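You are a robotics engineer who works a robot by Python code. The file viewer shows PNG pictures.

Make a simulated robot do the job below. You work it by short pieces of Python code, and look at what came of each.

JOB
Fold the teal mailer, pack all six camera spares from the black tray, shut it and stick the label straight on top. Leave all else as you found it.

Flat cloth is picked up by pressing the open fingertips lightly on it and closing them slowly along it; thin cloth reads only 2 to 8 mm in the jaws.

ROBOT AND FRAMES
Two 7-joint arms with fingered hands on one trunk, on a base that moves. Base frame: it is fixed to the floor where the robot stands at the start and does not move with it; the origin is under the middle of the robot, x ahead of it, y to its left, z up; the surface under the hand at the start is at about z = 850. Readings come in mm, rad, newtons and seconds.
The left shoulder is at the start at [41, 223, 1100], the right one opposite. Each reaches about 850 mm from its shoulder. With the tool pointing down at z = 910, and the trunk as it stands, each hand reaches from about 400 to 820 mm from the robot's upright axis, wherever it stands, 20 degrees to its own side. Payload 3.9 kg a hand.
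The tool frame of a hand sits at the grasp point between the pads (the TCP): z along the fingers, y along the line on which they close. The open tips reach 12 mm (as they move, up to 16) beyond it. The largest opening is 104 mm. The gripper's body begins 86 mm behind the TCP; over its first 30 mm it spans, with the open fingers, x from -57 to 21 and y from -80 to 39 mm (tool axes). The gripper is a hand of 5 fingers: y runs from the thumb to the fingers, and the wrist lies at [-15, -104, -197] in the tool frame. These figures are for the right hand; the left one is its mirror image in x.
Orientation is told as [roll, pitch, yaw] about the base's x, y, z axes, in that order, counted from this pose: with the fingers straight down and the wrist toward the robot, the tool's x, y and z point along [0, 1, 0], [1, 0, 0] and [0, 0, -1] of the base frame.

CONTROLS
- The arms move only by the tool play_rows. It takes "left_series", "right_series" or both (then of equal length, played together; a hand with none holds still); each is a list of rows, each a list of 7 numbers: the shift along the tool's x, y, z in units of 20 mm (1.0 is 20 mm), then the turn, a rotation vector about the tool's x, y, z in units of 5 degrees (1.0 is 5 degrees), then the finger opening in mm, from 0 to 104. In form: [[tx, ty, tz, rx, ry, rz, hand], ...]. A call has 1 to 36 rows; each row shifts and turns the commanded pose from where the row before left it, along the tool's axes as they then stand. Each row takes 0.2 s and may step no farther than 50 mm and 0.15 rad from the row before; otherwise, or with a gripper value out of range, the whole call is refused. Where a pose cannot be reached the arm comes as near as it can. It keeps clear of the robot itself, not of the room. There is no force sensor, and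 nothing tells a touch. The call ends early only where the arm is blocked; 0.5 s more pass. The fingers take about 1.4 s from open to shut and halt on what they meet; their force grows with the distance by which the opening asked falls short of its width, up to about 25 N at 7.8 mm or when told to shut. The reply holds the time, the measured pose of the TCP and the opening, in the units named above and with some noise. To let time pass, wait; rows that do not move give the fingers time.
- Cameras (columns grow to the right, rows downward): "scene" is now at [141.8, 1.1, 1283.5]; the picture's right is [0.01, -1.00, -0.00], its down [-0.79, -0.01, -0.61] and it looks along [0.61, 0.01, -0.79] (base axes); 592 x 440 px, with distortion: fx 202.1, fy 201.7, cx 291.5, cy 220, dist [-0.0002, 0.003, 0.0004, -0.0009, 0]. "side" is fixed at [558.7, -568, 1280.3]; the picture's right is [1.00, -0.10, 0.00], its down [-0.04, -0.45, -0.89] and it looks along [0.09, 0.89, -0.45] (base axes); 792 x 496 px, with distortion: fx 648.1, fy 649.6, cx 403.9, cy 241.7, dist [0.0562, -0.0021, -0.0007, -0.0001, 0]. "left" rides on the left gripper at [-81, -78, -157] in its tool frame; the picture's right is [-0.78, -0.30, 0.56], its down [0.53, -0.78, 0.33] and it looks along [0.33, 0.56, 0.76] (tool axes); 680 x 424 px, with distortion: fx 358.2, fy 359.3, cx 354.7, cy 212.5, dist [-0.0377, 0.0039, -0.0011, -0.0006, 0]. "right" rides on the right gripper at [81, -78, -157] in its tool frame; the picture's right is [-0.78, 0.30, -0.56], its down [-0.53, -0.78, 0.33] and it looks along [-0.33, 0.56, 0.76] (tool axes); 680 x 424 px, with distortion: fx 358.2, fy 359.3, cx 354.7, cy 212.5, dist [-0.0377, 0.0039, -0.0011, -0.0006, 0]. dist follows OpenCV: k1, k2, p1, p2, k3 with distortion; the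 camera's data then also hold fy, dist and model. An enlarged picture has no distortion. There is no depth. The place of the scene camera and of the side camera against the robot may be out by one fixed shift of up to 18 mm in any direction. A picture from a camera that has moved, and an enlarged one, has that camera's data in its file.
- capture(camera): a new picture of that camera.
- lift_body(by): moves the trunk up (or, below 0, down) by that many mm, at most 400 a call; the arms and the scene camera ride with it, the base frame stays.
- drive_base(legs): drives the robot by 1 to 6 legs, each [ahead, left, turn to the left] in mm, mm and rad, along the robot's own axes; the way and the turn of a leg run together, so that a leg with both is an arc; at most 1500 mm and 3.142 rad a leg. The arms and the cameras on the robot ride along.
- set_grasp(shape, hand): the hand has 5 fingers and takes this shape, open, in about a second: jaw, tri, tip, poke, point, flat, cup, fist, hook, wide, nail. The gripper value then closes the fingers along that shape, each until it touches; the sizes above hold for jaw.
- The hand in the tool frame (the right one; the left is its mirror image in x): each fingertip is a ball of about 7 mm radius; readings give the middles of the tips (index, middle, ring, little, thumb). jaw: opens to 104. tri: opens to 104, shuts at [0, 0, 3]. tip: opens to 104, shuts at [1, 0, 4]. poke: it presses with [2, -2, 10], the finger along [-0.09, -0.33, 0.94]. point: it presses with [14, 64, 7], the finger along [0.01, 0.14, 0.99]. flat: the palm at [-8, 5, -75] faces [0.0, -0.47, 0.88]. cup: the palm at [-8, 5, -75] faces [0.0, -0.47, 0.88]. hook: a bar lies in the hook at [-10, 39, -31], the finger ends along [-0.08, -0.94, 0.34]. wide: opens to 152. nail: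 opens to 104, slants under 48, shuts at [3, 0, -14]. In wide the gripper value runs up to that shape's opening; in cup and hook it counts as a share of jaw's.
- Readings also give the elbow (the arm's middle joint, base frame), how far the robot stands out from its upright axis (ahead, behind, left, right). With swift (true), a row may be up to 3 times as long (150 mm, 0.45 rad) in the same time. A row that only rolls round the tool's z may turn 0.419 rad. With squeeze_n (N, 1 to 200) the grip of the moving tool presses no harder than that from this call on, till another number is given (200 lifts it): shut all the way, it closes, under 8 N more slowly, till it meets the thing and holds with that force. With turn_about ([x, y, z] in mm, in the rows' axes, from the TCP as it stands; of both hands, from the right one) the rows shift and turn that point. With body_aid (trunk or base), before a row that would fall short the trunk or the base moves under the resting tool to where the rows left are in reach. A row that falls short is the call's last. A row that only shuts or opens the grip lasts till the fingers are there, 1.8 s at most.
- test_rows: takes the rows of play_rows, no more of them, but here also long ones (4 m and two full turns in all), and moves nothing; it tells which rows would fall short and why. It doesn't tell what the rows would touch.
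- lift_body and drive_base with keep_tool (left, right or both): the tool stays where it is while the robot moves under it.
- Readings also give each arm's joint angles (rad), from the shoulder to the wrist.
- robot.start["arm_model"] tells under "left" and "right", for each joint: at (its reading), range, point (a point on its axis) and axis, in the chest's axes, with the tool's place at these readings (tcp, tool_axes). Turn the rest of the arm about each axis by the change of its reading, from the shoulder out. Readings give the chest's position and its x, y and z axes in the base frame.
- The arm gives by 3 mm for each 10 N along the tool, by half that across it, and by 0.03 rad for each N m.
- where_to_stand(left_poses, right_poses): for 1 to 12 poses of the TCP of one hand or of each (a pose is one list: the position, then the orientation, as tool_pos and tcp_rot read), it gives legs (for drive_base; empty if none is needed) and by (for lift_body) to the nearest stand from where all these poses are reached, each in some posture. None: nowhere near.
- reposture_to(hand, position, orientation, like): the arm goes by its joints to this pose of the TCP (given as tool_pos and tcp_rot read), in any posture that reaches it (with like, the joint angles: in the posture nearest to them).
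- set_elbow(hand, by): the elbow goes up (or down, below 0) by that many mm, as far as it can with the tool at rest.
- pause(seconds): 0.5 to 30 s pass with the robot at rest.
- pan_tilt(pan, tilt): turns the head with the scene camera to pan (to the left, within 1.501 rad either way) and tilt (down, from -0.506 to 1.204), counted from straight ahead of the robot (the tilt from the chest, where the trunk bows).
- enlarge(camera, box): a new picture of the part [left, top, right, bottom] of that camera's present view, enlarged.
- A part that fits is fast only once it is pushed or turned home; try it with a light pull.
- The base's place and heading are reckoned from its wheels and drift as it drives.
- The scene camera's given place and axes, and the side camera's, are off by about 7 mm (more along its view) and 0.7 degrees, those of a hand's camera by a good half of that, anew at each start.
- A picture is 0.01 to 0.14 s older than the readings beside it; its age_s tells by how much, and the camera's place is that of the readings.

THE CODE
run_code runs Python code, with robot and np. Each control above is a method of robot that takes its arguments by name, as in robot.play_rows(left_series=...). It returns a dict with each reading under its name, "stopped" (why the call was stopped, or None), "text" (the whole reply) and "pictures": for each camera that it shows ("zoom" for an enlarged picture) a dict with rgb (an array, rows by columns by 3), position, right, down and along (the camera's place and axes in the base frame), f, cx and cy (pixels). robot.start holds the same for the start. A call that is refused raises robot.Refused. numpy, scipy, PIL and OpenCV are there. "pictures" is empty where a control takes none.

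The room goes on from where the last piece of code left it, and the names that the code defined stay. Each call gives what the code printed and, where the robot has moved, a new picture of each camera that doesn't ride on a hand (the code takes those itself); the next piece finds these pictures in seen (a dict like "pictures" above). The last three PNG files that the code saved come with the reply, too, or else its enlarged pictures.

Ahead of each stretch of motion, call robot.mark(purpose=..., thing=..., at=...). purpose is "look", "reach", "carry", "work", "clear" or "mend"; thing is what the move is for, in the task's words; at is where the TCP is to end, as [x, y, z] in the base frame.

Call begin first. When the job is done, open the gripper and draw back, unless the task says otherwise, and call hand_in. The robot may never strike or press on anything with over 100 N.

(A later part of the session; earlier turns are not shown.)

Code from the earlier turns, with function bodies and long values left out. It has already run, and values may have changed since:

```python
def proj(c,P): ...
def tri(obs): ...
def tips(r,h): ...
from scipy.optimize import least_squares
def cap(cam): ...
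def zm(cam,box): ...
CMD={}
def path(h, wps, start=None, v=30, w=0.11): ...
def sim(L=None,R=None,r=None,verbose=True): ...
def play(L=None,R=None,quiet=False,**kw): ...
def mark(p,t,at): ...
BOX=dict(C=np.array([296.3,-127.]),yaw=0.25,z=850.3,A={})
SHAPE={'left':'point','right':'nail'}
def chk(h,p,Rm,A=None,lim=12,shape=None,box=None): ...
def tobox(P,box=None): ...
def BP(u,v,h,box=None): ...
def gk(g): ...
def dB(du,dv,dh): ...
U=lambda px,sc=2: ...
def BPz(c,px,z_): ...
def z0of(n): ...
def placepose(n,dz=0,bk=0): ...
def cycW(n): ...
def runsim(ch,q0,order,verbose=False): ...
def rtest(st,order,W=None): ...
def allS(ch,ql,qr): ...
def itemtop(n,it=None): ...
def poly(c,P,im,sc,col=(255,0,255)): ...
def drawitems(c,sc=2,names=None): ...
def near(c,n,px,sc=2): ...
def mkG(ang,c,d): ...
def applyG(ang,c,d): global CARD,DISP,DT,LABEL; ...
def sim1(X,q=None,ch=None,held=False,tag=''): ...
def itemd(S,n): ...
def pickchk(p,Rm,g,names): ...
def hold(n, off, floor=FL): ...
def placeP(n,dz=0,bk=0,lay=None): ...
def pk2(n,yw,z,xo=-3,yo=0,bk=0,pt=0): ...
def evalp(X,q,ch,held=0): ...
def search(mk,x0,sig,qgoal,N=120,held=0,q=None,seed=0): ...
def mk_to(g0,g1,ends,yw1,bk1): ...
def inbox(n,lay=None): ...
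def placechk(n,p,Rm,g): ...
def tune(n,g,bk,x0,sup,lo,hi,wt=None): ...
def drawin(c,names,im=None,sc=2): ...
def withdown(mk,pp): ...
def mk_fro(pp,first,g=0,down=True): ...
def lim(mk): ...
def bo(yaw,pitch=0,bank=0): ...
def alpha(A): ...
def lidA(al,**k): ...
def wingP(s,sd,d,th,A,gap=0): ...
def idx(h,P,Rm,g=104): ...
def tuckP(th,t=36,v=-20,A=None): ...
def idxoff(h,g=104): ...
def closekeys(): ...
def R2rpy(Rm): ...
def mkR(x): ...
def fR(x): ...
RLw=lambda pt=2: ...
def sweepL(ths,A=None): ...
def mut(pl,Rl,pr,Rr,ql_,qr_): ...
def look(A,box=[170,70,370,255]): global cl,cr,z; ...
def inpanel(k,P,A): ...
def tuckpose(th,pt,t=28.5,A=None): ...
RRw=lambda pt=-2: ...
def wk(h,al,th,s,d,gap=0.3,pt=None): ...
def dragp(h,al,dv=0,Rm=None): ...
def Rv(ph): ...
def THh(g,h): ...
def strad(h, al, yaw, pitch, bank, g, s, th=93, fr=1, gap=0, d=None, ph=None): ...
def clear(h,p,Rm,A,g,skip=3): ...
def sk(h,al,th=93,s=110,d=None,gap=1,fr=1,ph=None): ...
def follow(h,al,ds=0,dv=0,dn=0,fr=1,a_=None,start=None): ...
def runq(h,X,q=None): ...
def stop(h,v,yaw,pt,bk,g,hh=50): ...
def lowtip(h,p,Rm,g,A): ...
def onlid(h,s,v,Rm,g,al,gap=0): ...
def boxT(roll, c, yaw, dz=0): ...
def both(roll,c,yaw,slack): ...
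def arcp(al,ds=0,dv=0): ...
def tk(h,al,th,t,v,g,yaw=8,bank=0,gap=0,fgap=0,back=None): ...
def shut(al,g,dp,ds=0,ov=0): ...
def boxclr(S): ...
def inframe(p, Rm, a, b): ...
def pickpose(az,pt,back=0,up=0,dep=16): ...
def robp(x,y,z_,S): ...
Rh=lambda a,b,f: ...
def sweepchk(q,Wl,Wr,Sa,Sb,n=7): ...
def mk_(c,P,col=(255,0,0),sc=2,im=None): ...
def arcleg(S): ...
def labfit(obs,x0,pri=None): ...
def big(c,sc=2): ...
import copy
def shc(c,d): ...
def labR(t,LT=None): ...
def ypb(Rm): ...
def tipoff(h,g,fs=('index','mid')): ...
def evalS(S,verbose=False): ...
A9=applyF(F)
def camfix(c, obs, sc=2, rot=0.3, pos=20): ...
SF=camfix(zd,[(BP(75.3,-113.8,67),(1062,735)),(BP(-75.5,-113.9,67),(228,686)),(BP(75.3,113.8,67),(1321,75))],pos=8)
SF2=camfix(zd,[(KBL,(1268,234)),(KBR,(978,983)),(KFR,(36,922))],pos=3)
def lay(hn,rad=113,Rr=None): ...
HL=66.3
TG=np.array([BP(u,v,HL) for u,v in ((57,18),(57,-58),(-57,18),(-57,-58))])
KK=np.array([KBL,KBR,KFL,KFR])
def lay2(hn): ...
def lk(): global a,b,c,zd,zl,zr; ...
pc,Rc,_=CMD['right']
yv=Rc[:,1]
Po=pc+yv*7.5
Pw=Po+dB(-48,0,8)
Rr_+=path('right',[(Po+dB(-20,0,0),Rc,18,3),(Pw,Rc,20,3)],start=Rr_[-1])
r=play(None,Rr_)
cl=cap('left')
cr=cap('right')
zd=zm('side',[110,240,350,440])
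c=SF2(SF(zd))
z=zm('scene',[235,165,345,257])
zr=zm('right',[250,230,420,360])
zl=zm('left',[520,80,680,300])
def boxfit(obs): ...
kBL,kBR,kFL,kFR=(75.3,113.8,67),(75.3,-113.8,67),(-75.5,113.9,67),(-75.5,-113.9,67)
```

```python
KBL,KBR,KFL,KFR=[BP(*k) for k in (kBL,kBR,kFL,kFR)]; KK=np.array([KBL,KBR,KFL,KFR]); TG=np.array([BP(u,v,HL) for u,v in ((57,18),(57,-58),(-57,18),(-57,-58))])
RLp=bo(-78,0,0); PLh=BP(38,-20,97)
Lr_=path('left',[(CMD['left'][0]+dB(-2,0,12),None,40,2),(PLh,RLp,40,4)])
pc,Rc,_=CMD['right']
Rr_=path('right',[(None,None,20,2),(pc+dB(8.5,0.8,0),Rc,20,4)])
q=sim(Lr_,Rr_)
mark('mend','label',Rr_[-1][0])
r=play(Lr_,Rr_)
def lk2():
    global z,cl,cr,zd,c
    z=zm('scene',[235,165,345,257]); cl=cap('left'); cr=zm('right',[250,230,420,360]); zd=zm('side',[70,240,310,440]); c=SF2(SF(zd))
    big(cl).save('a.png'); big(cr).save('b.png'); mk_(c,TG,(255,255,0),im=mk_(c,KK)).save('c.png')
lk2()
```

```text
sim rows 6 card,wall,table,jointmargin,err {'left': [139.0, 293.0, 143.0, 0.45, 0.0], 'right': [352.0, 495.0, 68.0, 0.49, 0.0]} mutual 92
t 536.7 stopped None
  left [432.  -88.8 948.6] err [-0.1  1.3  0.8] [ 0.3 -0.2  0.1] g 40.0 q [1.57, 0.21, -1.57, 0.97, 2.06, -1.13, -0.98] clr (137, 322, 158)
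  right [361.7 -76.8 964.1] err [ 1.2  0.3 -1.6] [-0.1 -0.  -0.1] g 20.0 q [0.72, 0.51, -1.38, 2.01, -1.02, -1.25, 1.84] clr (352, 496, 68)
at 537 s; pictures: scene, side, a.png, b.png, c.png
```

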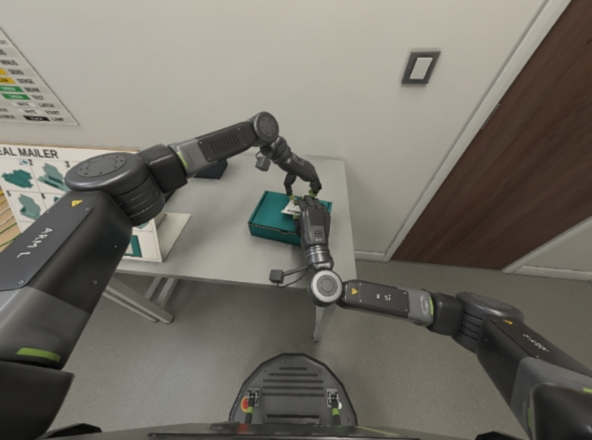

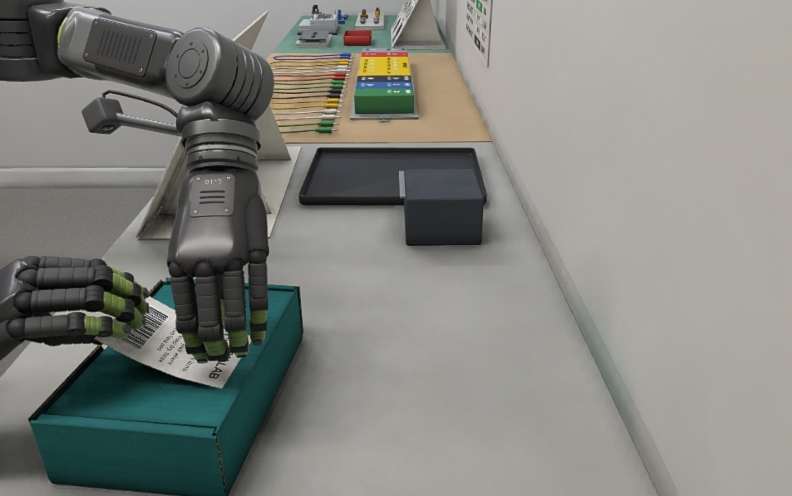

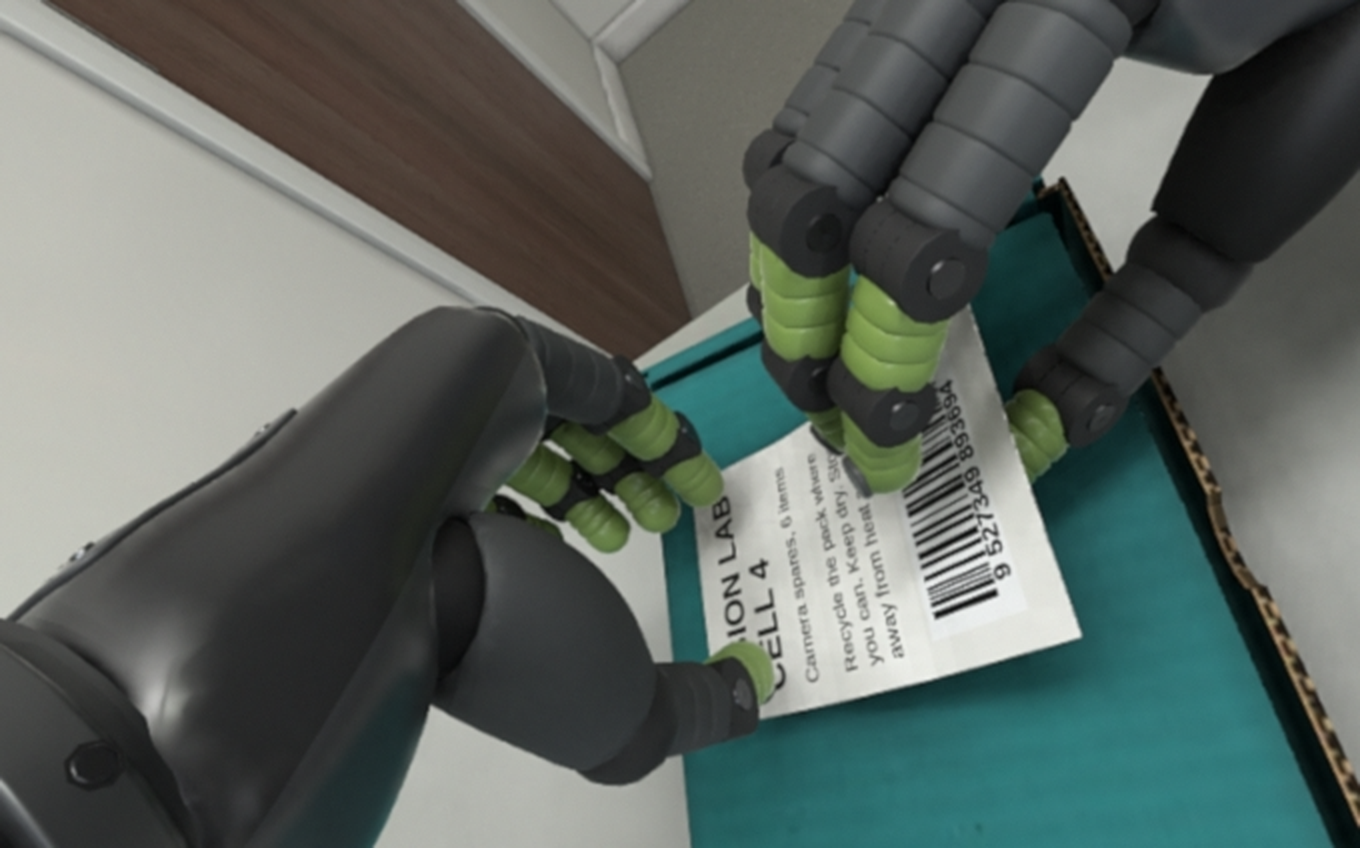

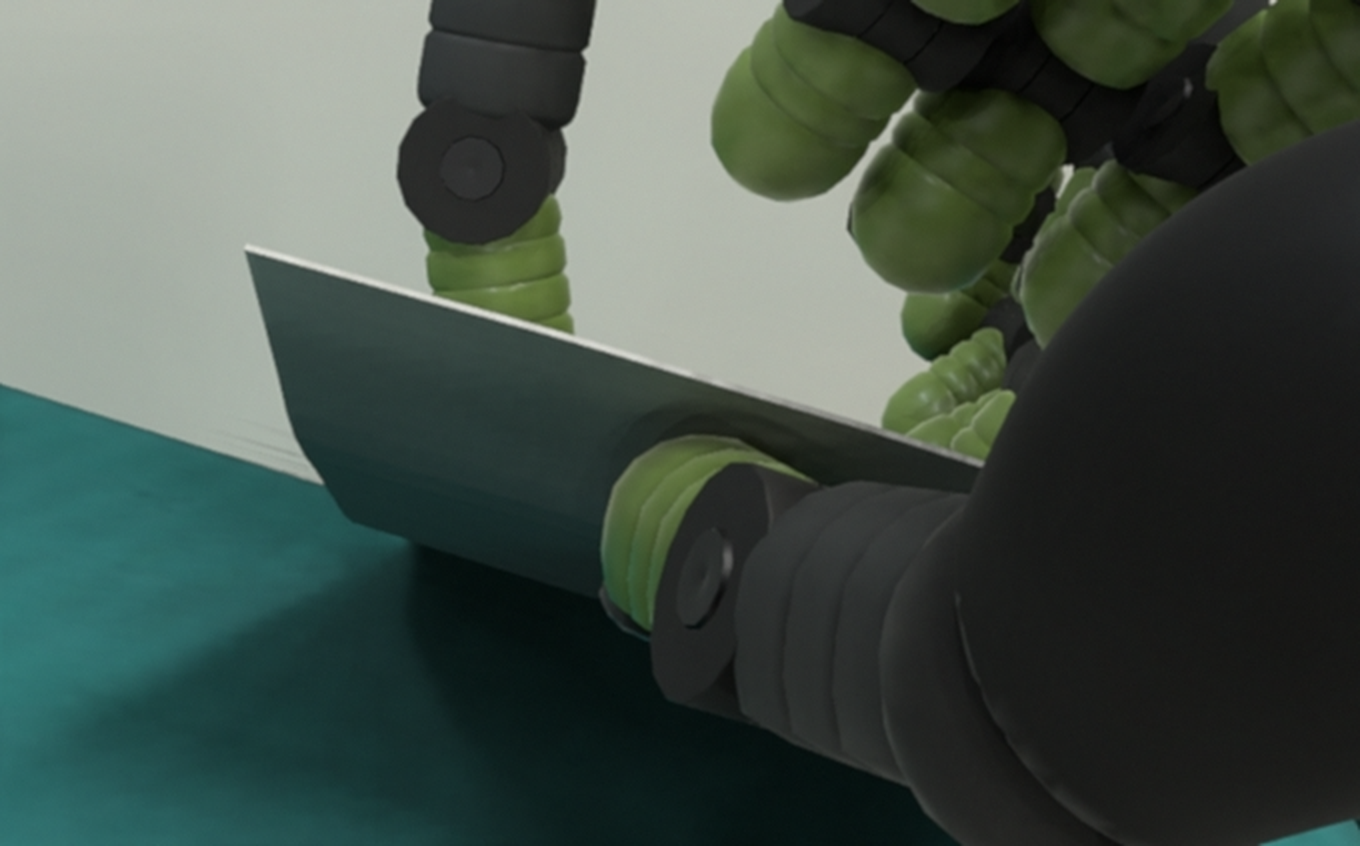

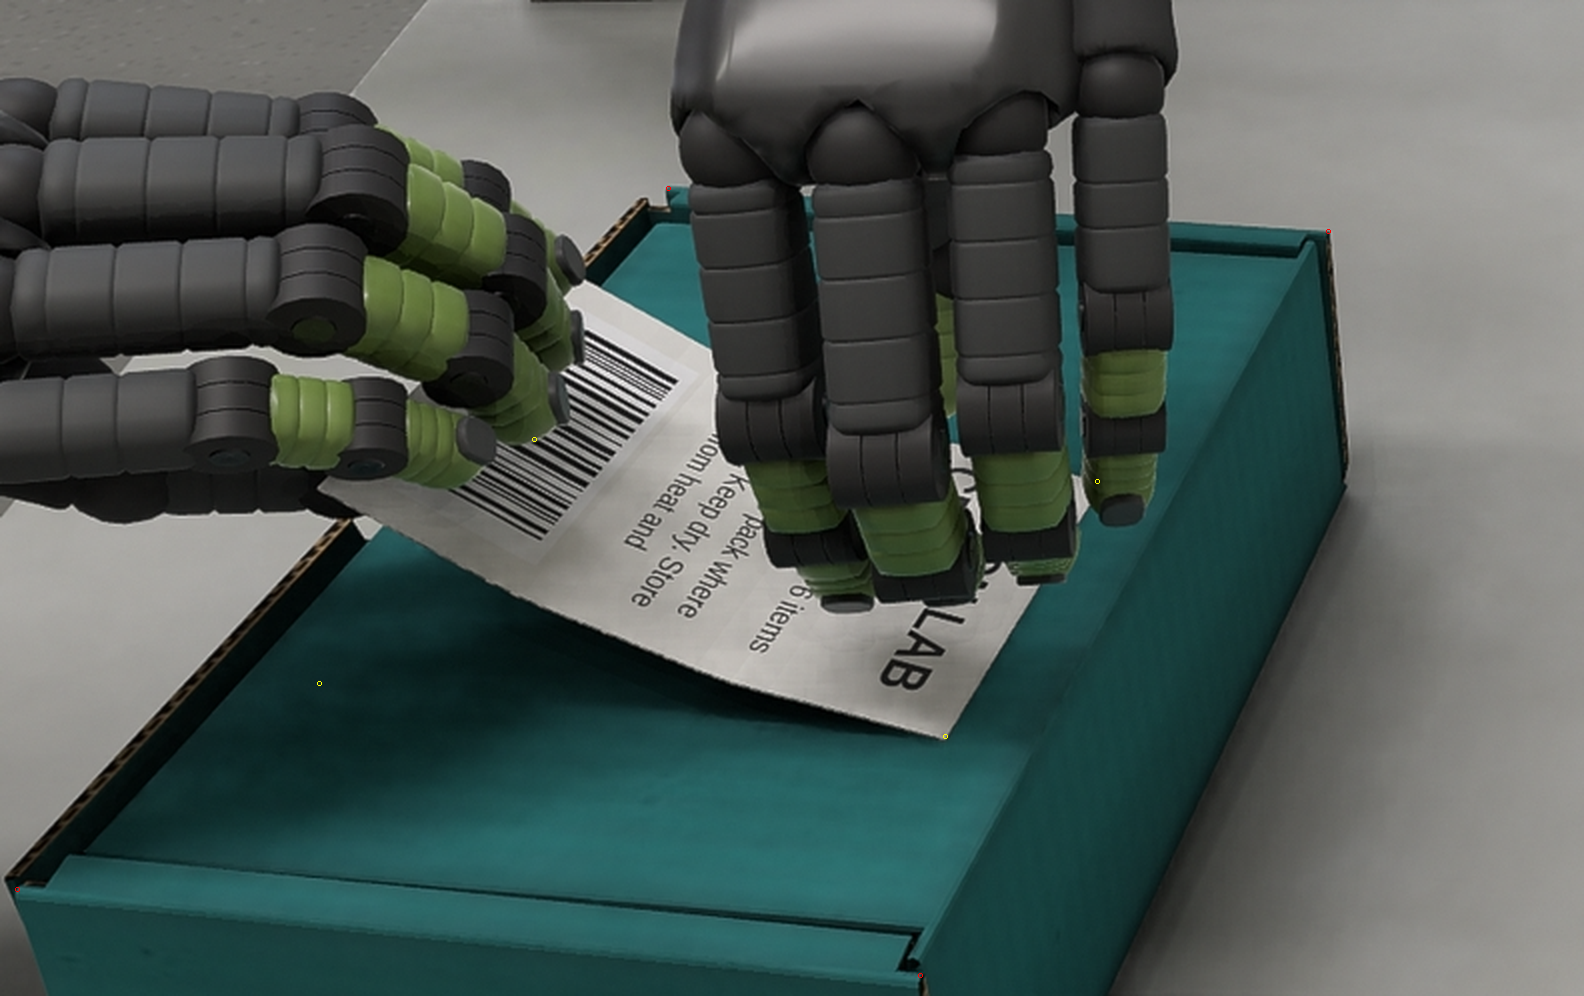

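```python
PLp=BP(37,-20,75)
Lr_=path('left',[(PLp+dB(0,0,9),RLp,40,2),(PLp,RLp,40,4)])
pc,Rc,_=CMD['right']; Pr3=pc+dB(0,0,-9)
Rr_=path('right',[(Pr3,Rc,20,4),(None,None,20,2)])
print(chk('right',Pr3,Rc,A9,lim=20,shape='j20')); q=sim(Lr_,Rr_)
mark('work','label',PLp)
r=play(Lr_,Rr_); print(tobox(tips(r,'left')).round(1),tobox(tips(r,'right')).round(1))
lk2()
```

```text
['thumb[12/21]-front 11', 'thumb[14/21]-lid 13', 'thumb[14/21]-tuck 13']
sim rows 6 card,wall,table,jointmargin,err {'left': [134.0, 320.0, 135.0, 0.6, 0.0], 'right': [351.0, 495.0, 59.0, 0.51, 0.0]} mutual 88
t 538.4 stopped None
  left [432.3 -89.  929.1] err [1.2 0.9 3.3] [-0.1 -0.2 -0. ] g 42.6 q [1.53, 0.21, -1.57, 0.96, 2.05, -1.11, -1.0] clr (134, 322, 142)
  right [359.8 -77.8 955. ] err [-0.7 -0.7 -1.7] [-0. -0. -0.] g 22.2 q [0.7, 0.5, -1.39, 1.99, -1.04, -1.24, 1.87] clr (350, 496, 60)
[[ 37.9 -46.4  75.6]
 [ 54.1 -42.9  74.9]
 [ 71.  -39.8  77.5]
 [ 86.  -38.6  90.6]
 [ 32.4   8.4  74.9]] [[-26.7 -18.3 119.4]
 [-19.9 -32.8 113.6]
 [-15.3 -49.7 112.1]
 [-16.5 -67.8 115.6]
 [-42.8 -23.8  86.2]]
at 538 s; pictures: scene, side, a.png, b.png, c.png
```

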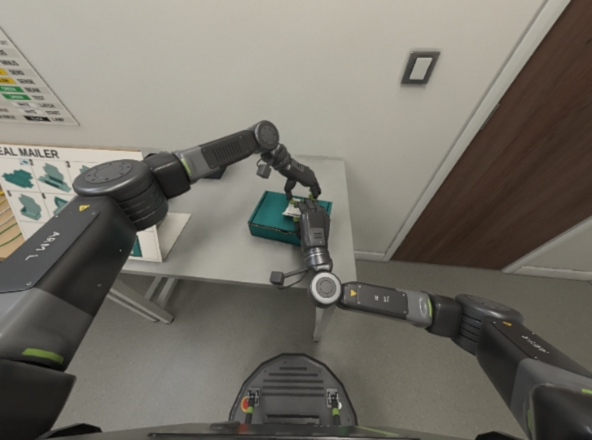

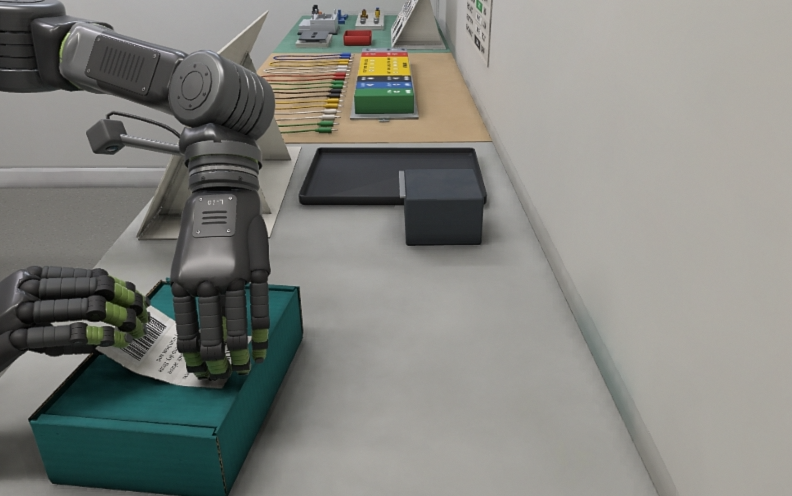

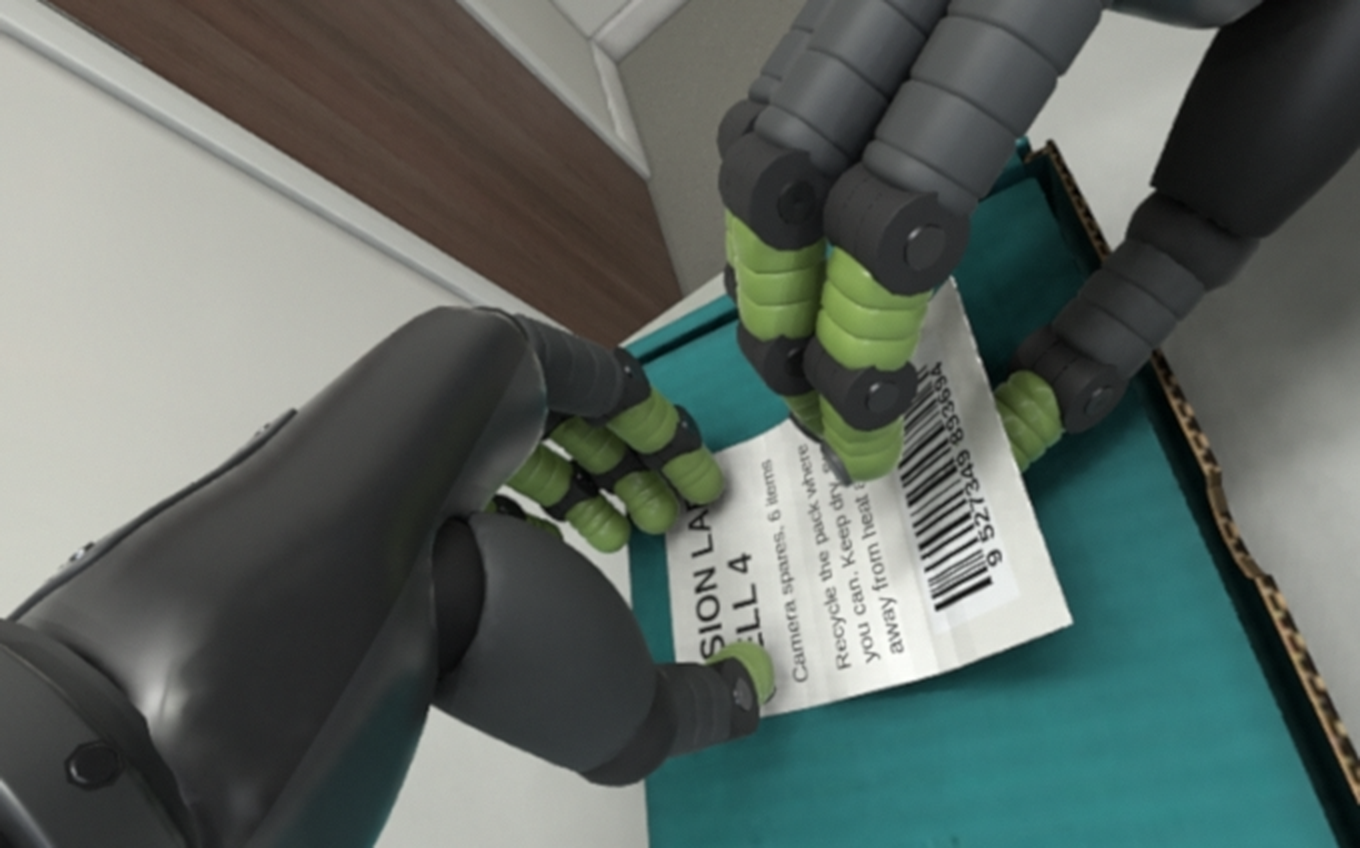

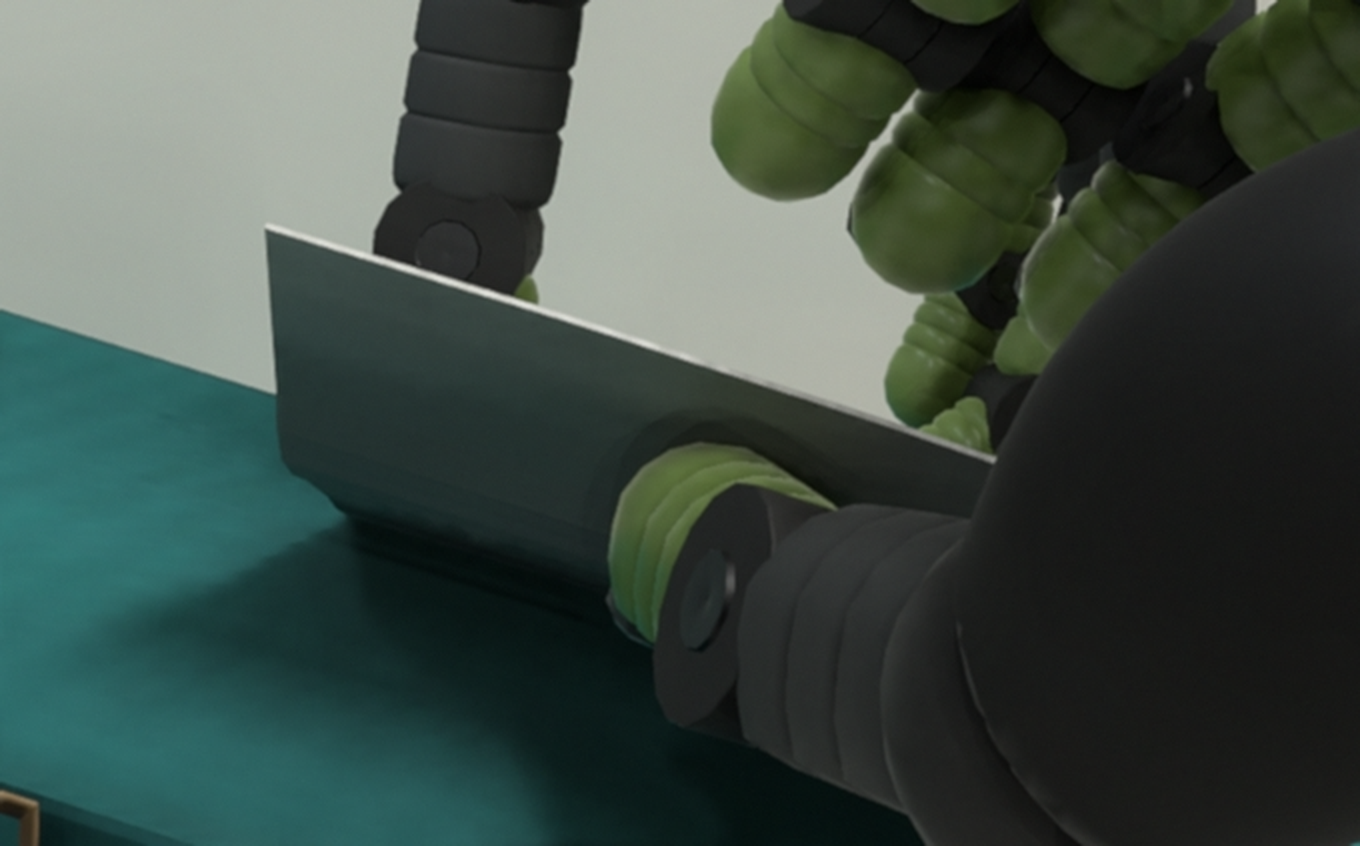

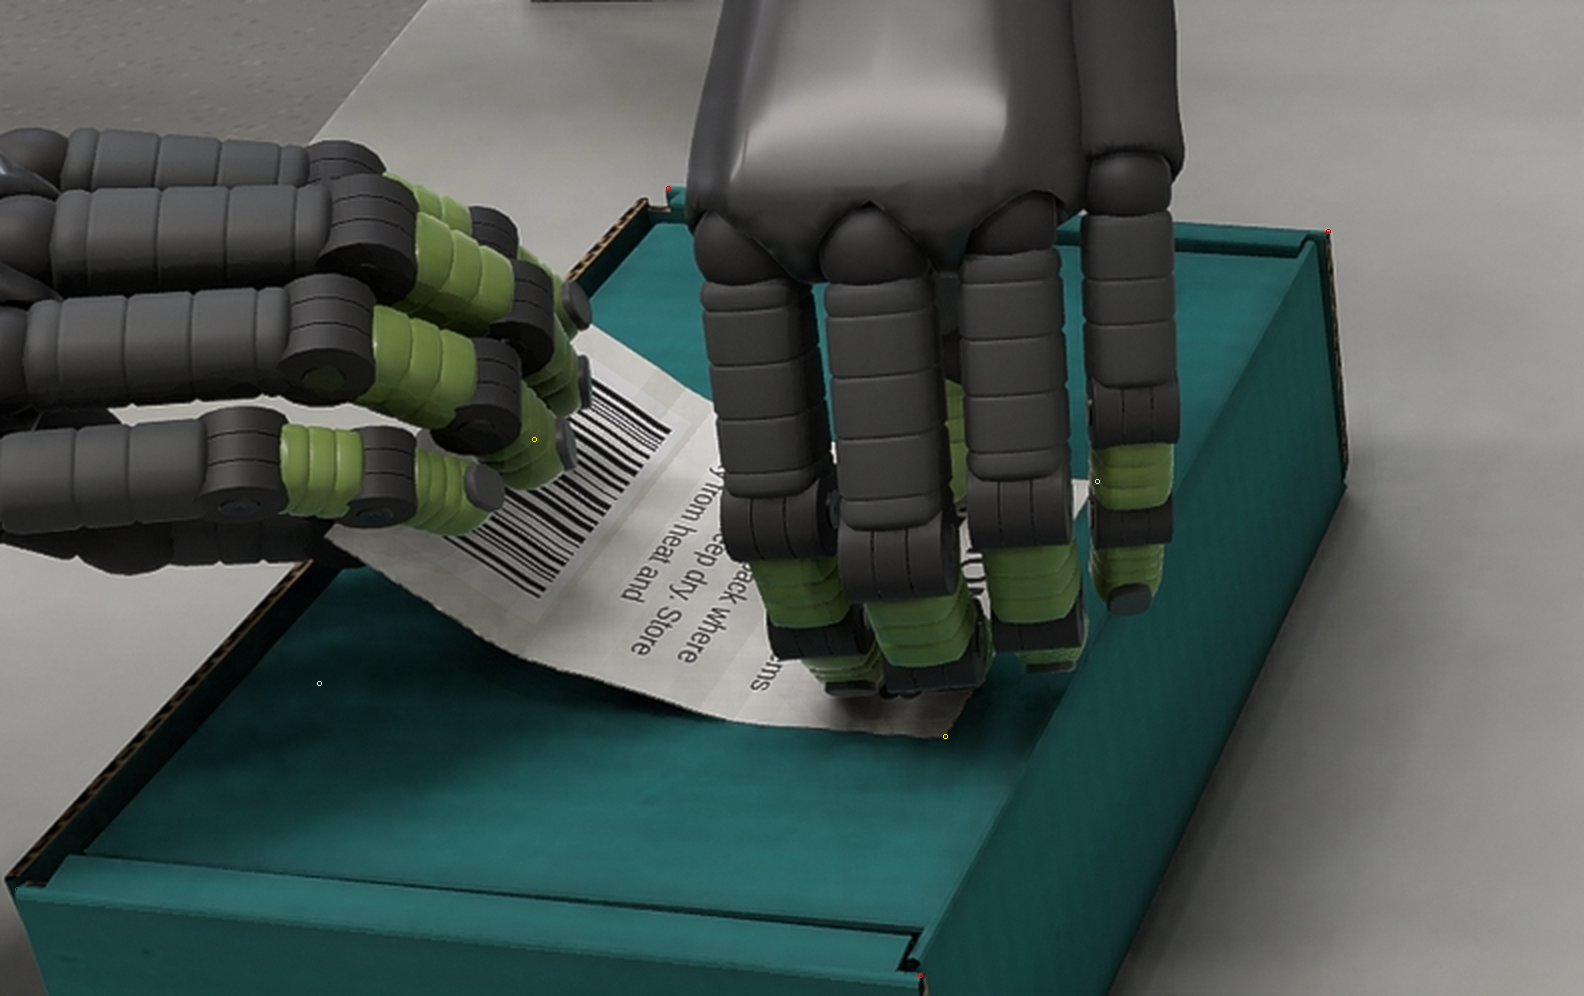

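```python
pc,Rc,_=CMD['right']
Rr_=path('right',[(pc+dB(-10,0,0),Rc,20,4)])
mark('clear','label',Rr_[-1][0])
r=play(None,Rr_); print(tobox(tips(r,'left')).round(1),tobox(tips(r,'right')).round(1))
lk2()
```

```text
t 539.8 stopped None
  left [432.4 -89.1 929.4] err [1.3 0.8 3.6] [-0.1 -0.2  0.1] g 36.5 q [1.53, 0.21, -1.57, 0.96, 2.05, -1.11, -1.0] clr (134, 322, 142)
  right [351.4 -74.4 956.3] err [ 0.6  0.4 -0.4] [-0.   0.2 -0. ] g 20.9 q [0.69, 0.5, -1.4, 2.01, -1.06, -1.26, 1.85] clr (351, 506, 61)
[[ 37.3 -44.4  74.6]
 [ 54.2 -42.   74.7]
 [ 71.2 -39.8  77.8]
 [ 86.1 -38.6  90.9]
 [ 32.4   4.6  75.2]] [[-35.6 -17.  120.7]
 [-28.8 -31.5 114.8]
 [-24.2 -48.4 113.3]
 [-25.4 -66.5 116.8]
 [-50.5 -21.2  88.2]]
at 540 s; pictures: scene, side, a.png, b.png, c.png
```

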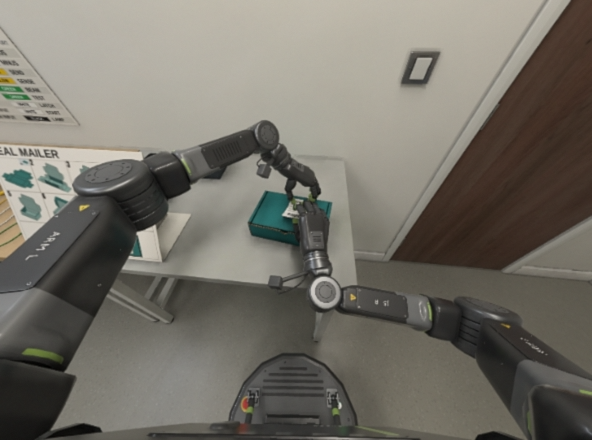

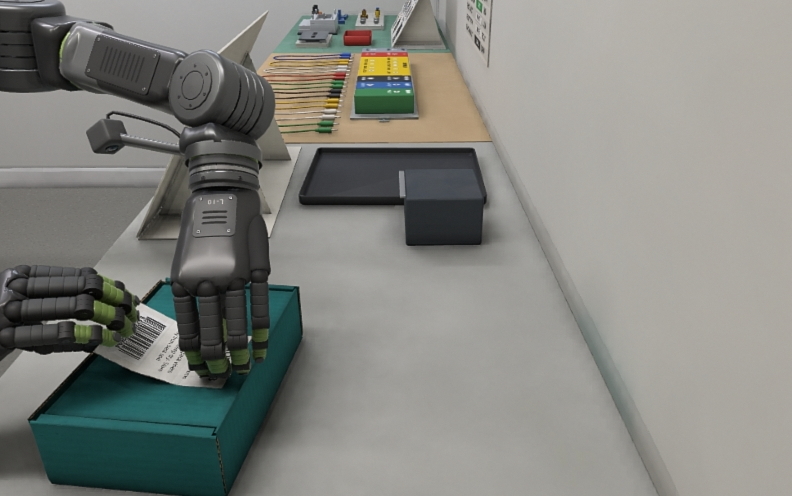

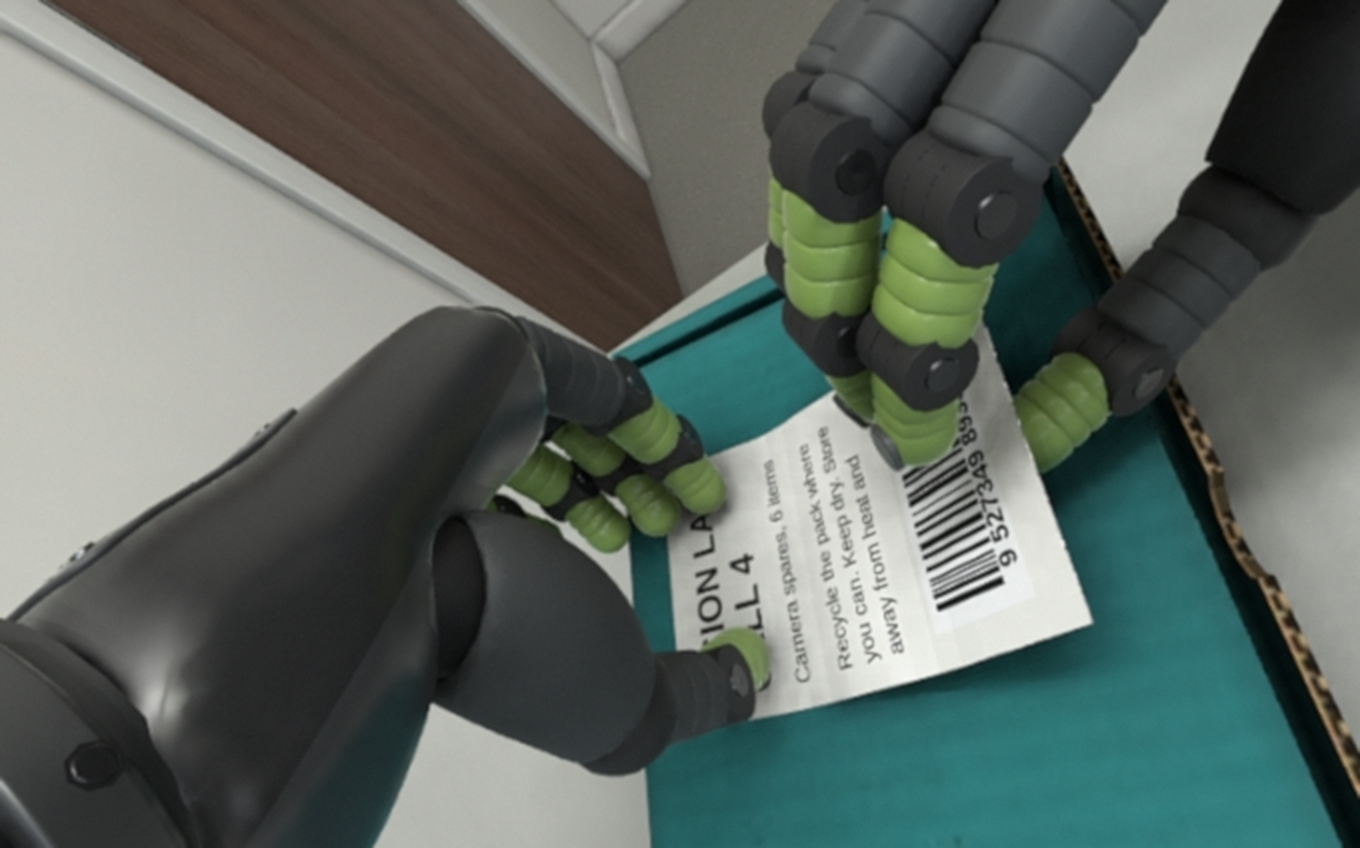

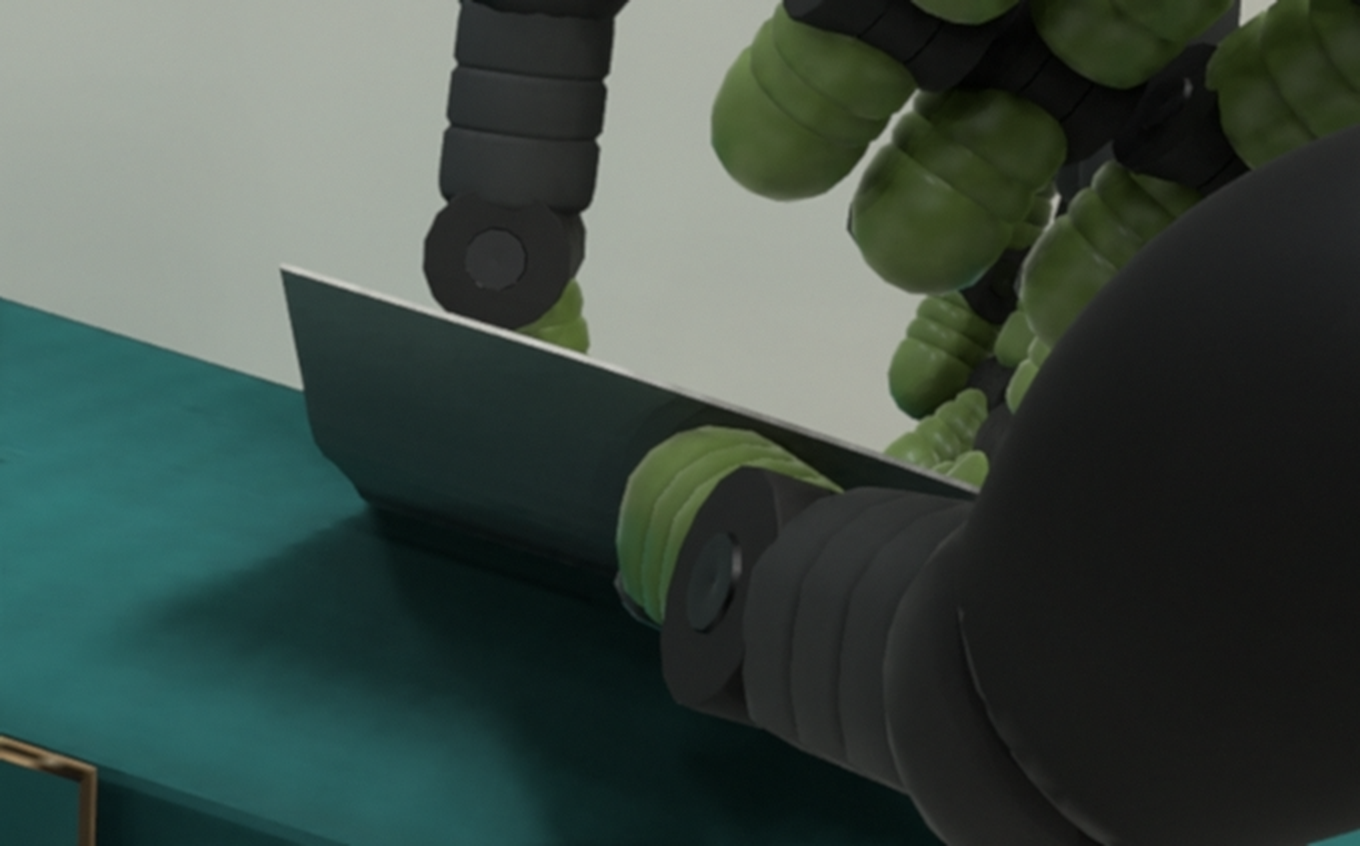

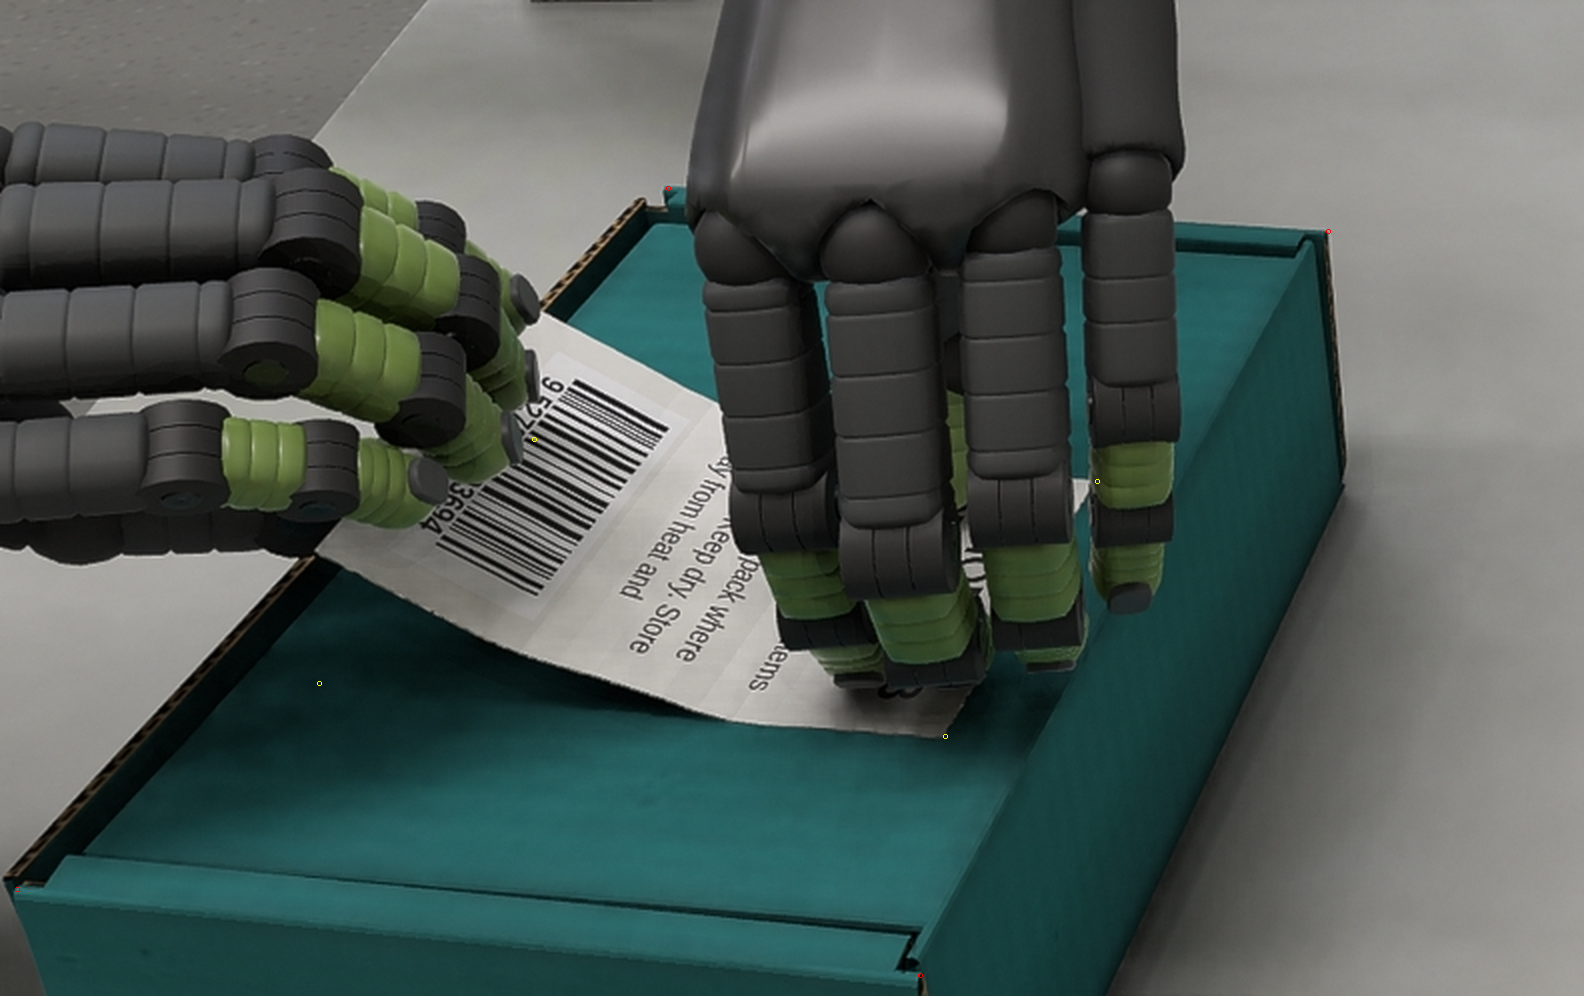

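```python
pc,Rc,_=CMD['right']
Rr_=path('right',[(pc+dB(-24,0,0),Rc,20,7)])
mark('clear','label',Rr_[-1][0])
r=play(None,Rr_); print(tobox(tips(r,'left')).round(1),tobox(tips(r,'right')).round(1))
lk2()
```

```text
t 541.6 stopped None
  left [432.4 -89.1 929.2] err [1.3 0.8 3.4] [-0.2 -0.4 -0.1] g 39.5 q [1.52, 0.21, -1.57, 0.96, 2.05, -1.11, -1.01] clr (135, 324, 139)
  right [327.4 -68.7 955.9] err [-0.   0.4 -0.8] [-0.1 -0.1 -0. ] g 20.9 q [0.66, 0.49, -1.43, 2.06, -1.09, -1.31, 1.82] clr (357, 531, 77)
[[ 37.3 -44.4  74.4]
 [ 54.1 -42.   74.6]
 [ 71.2 -39.9  77.8]
 [ 86.  -38.7  90.9]
 [ 33.1   6.4  76.8]] [[-60.4 -17.1 120.3]
 [-53.5 -31.6 114.5]
 [-48.9 -48.5 113. ]
 [-50.2 -66.6 116.5]
 [-75.1 -21.3  87.8]]
at 542 s; pictures: scene, side, a.png, b.png, c.png
```

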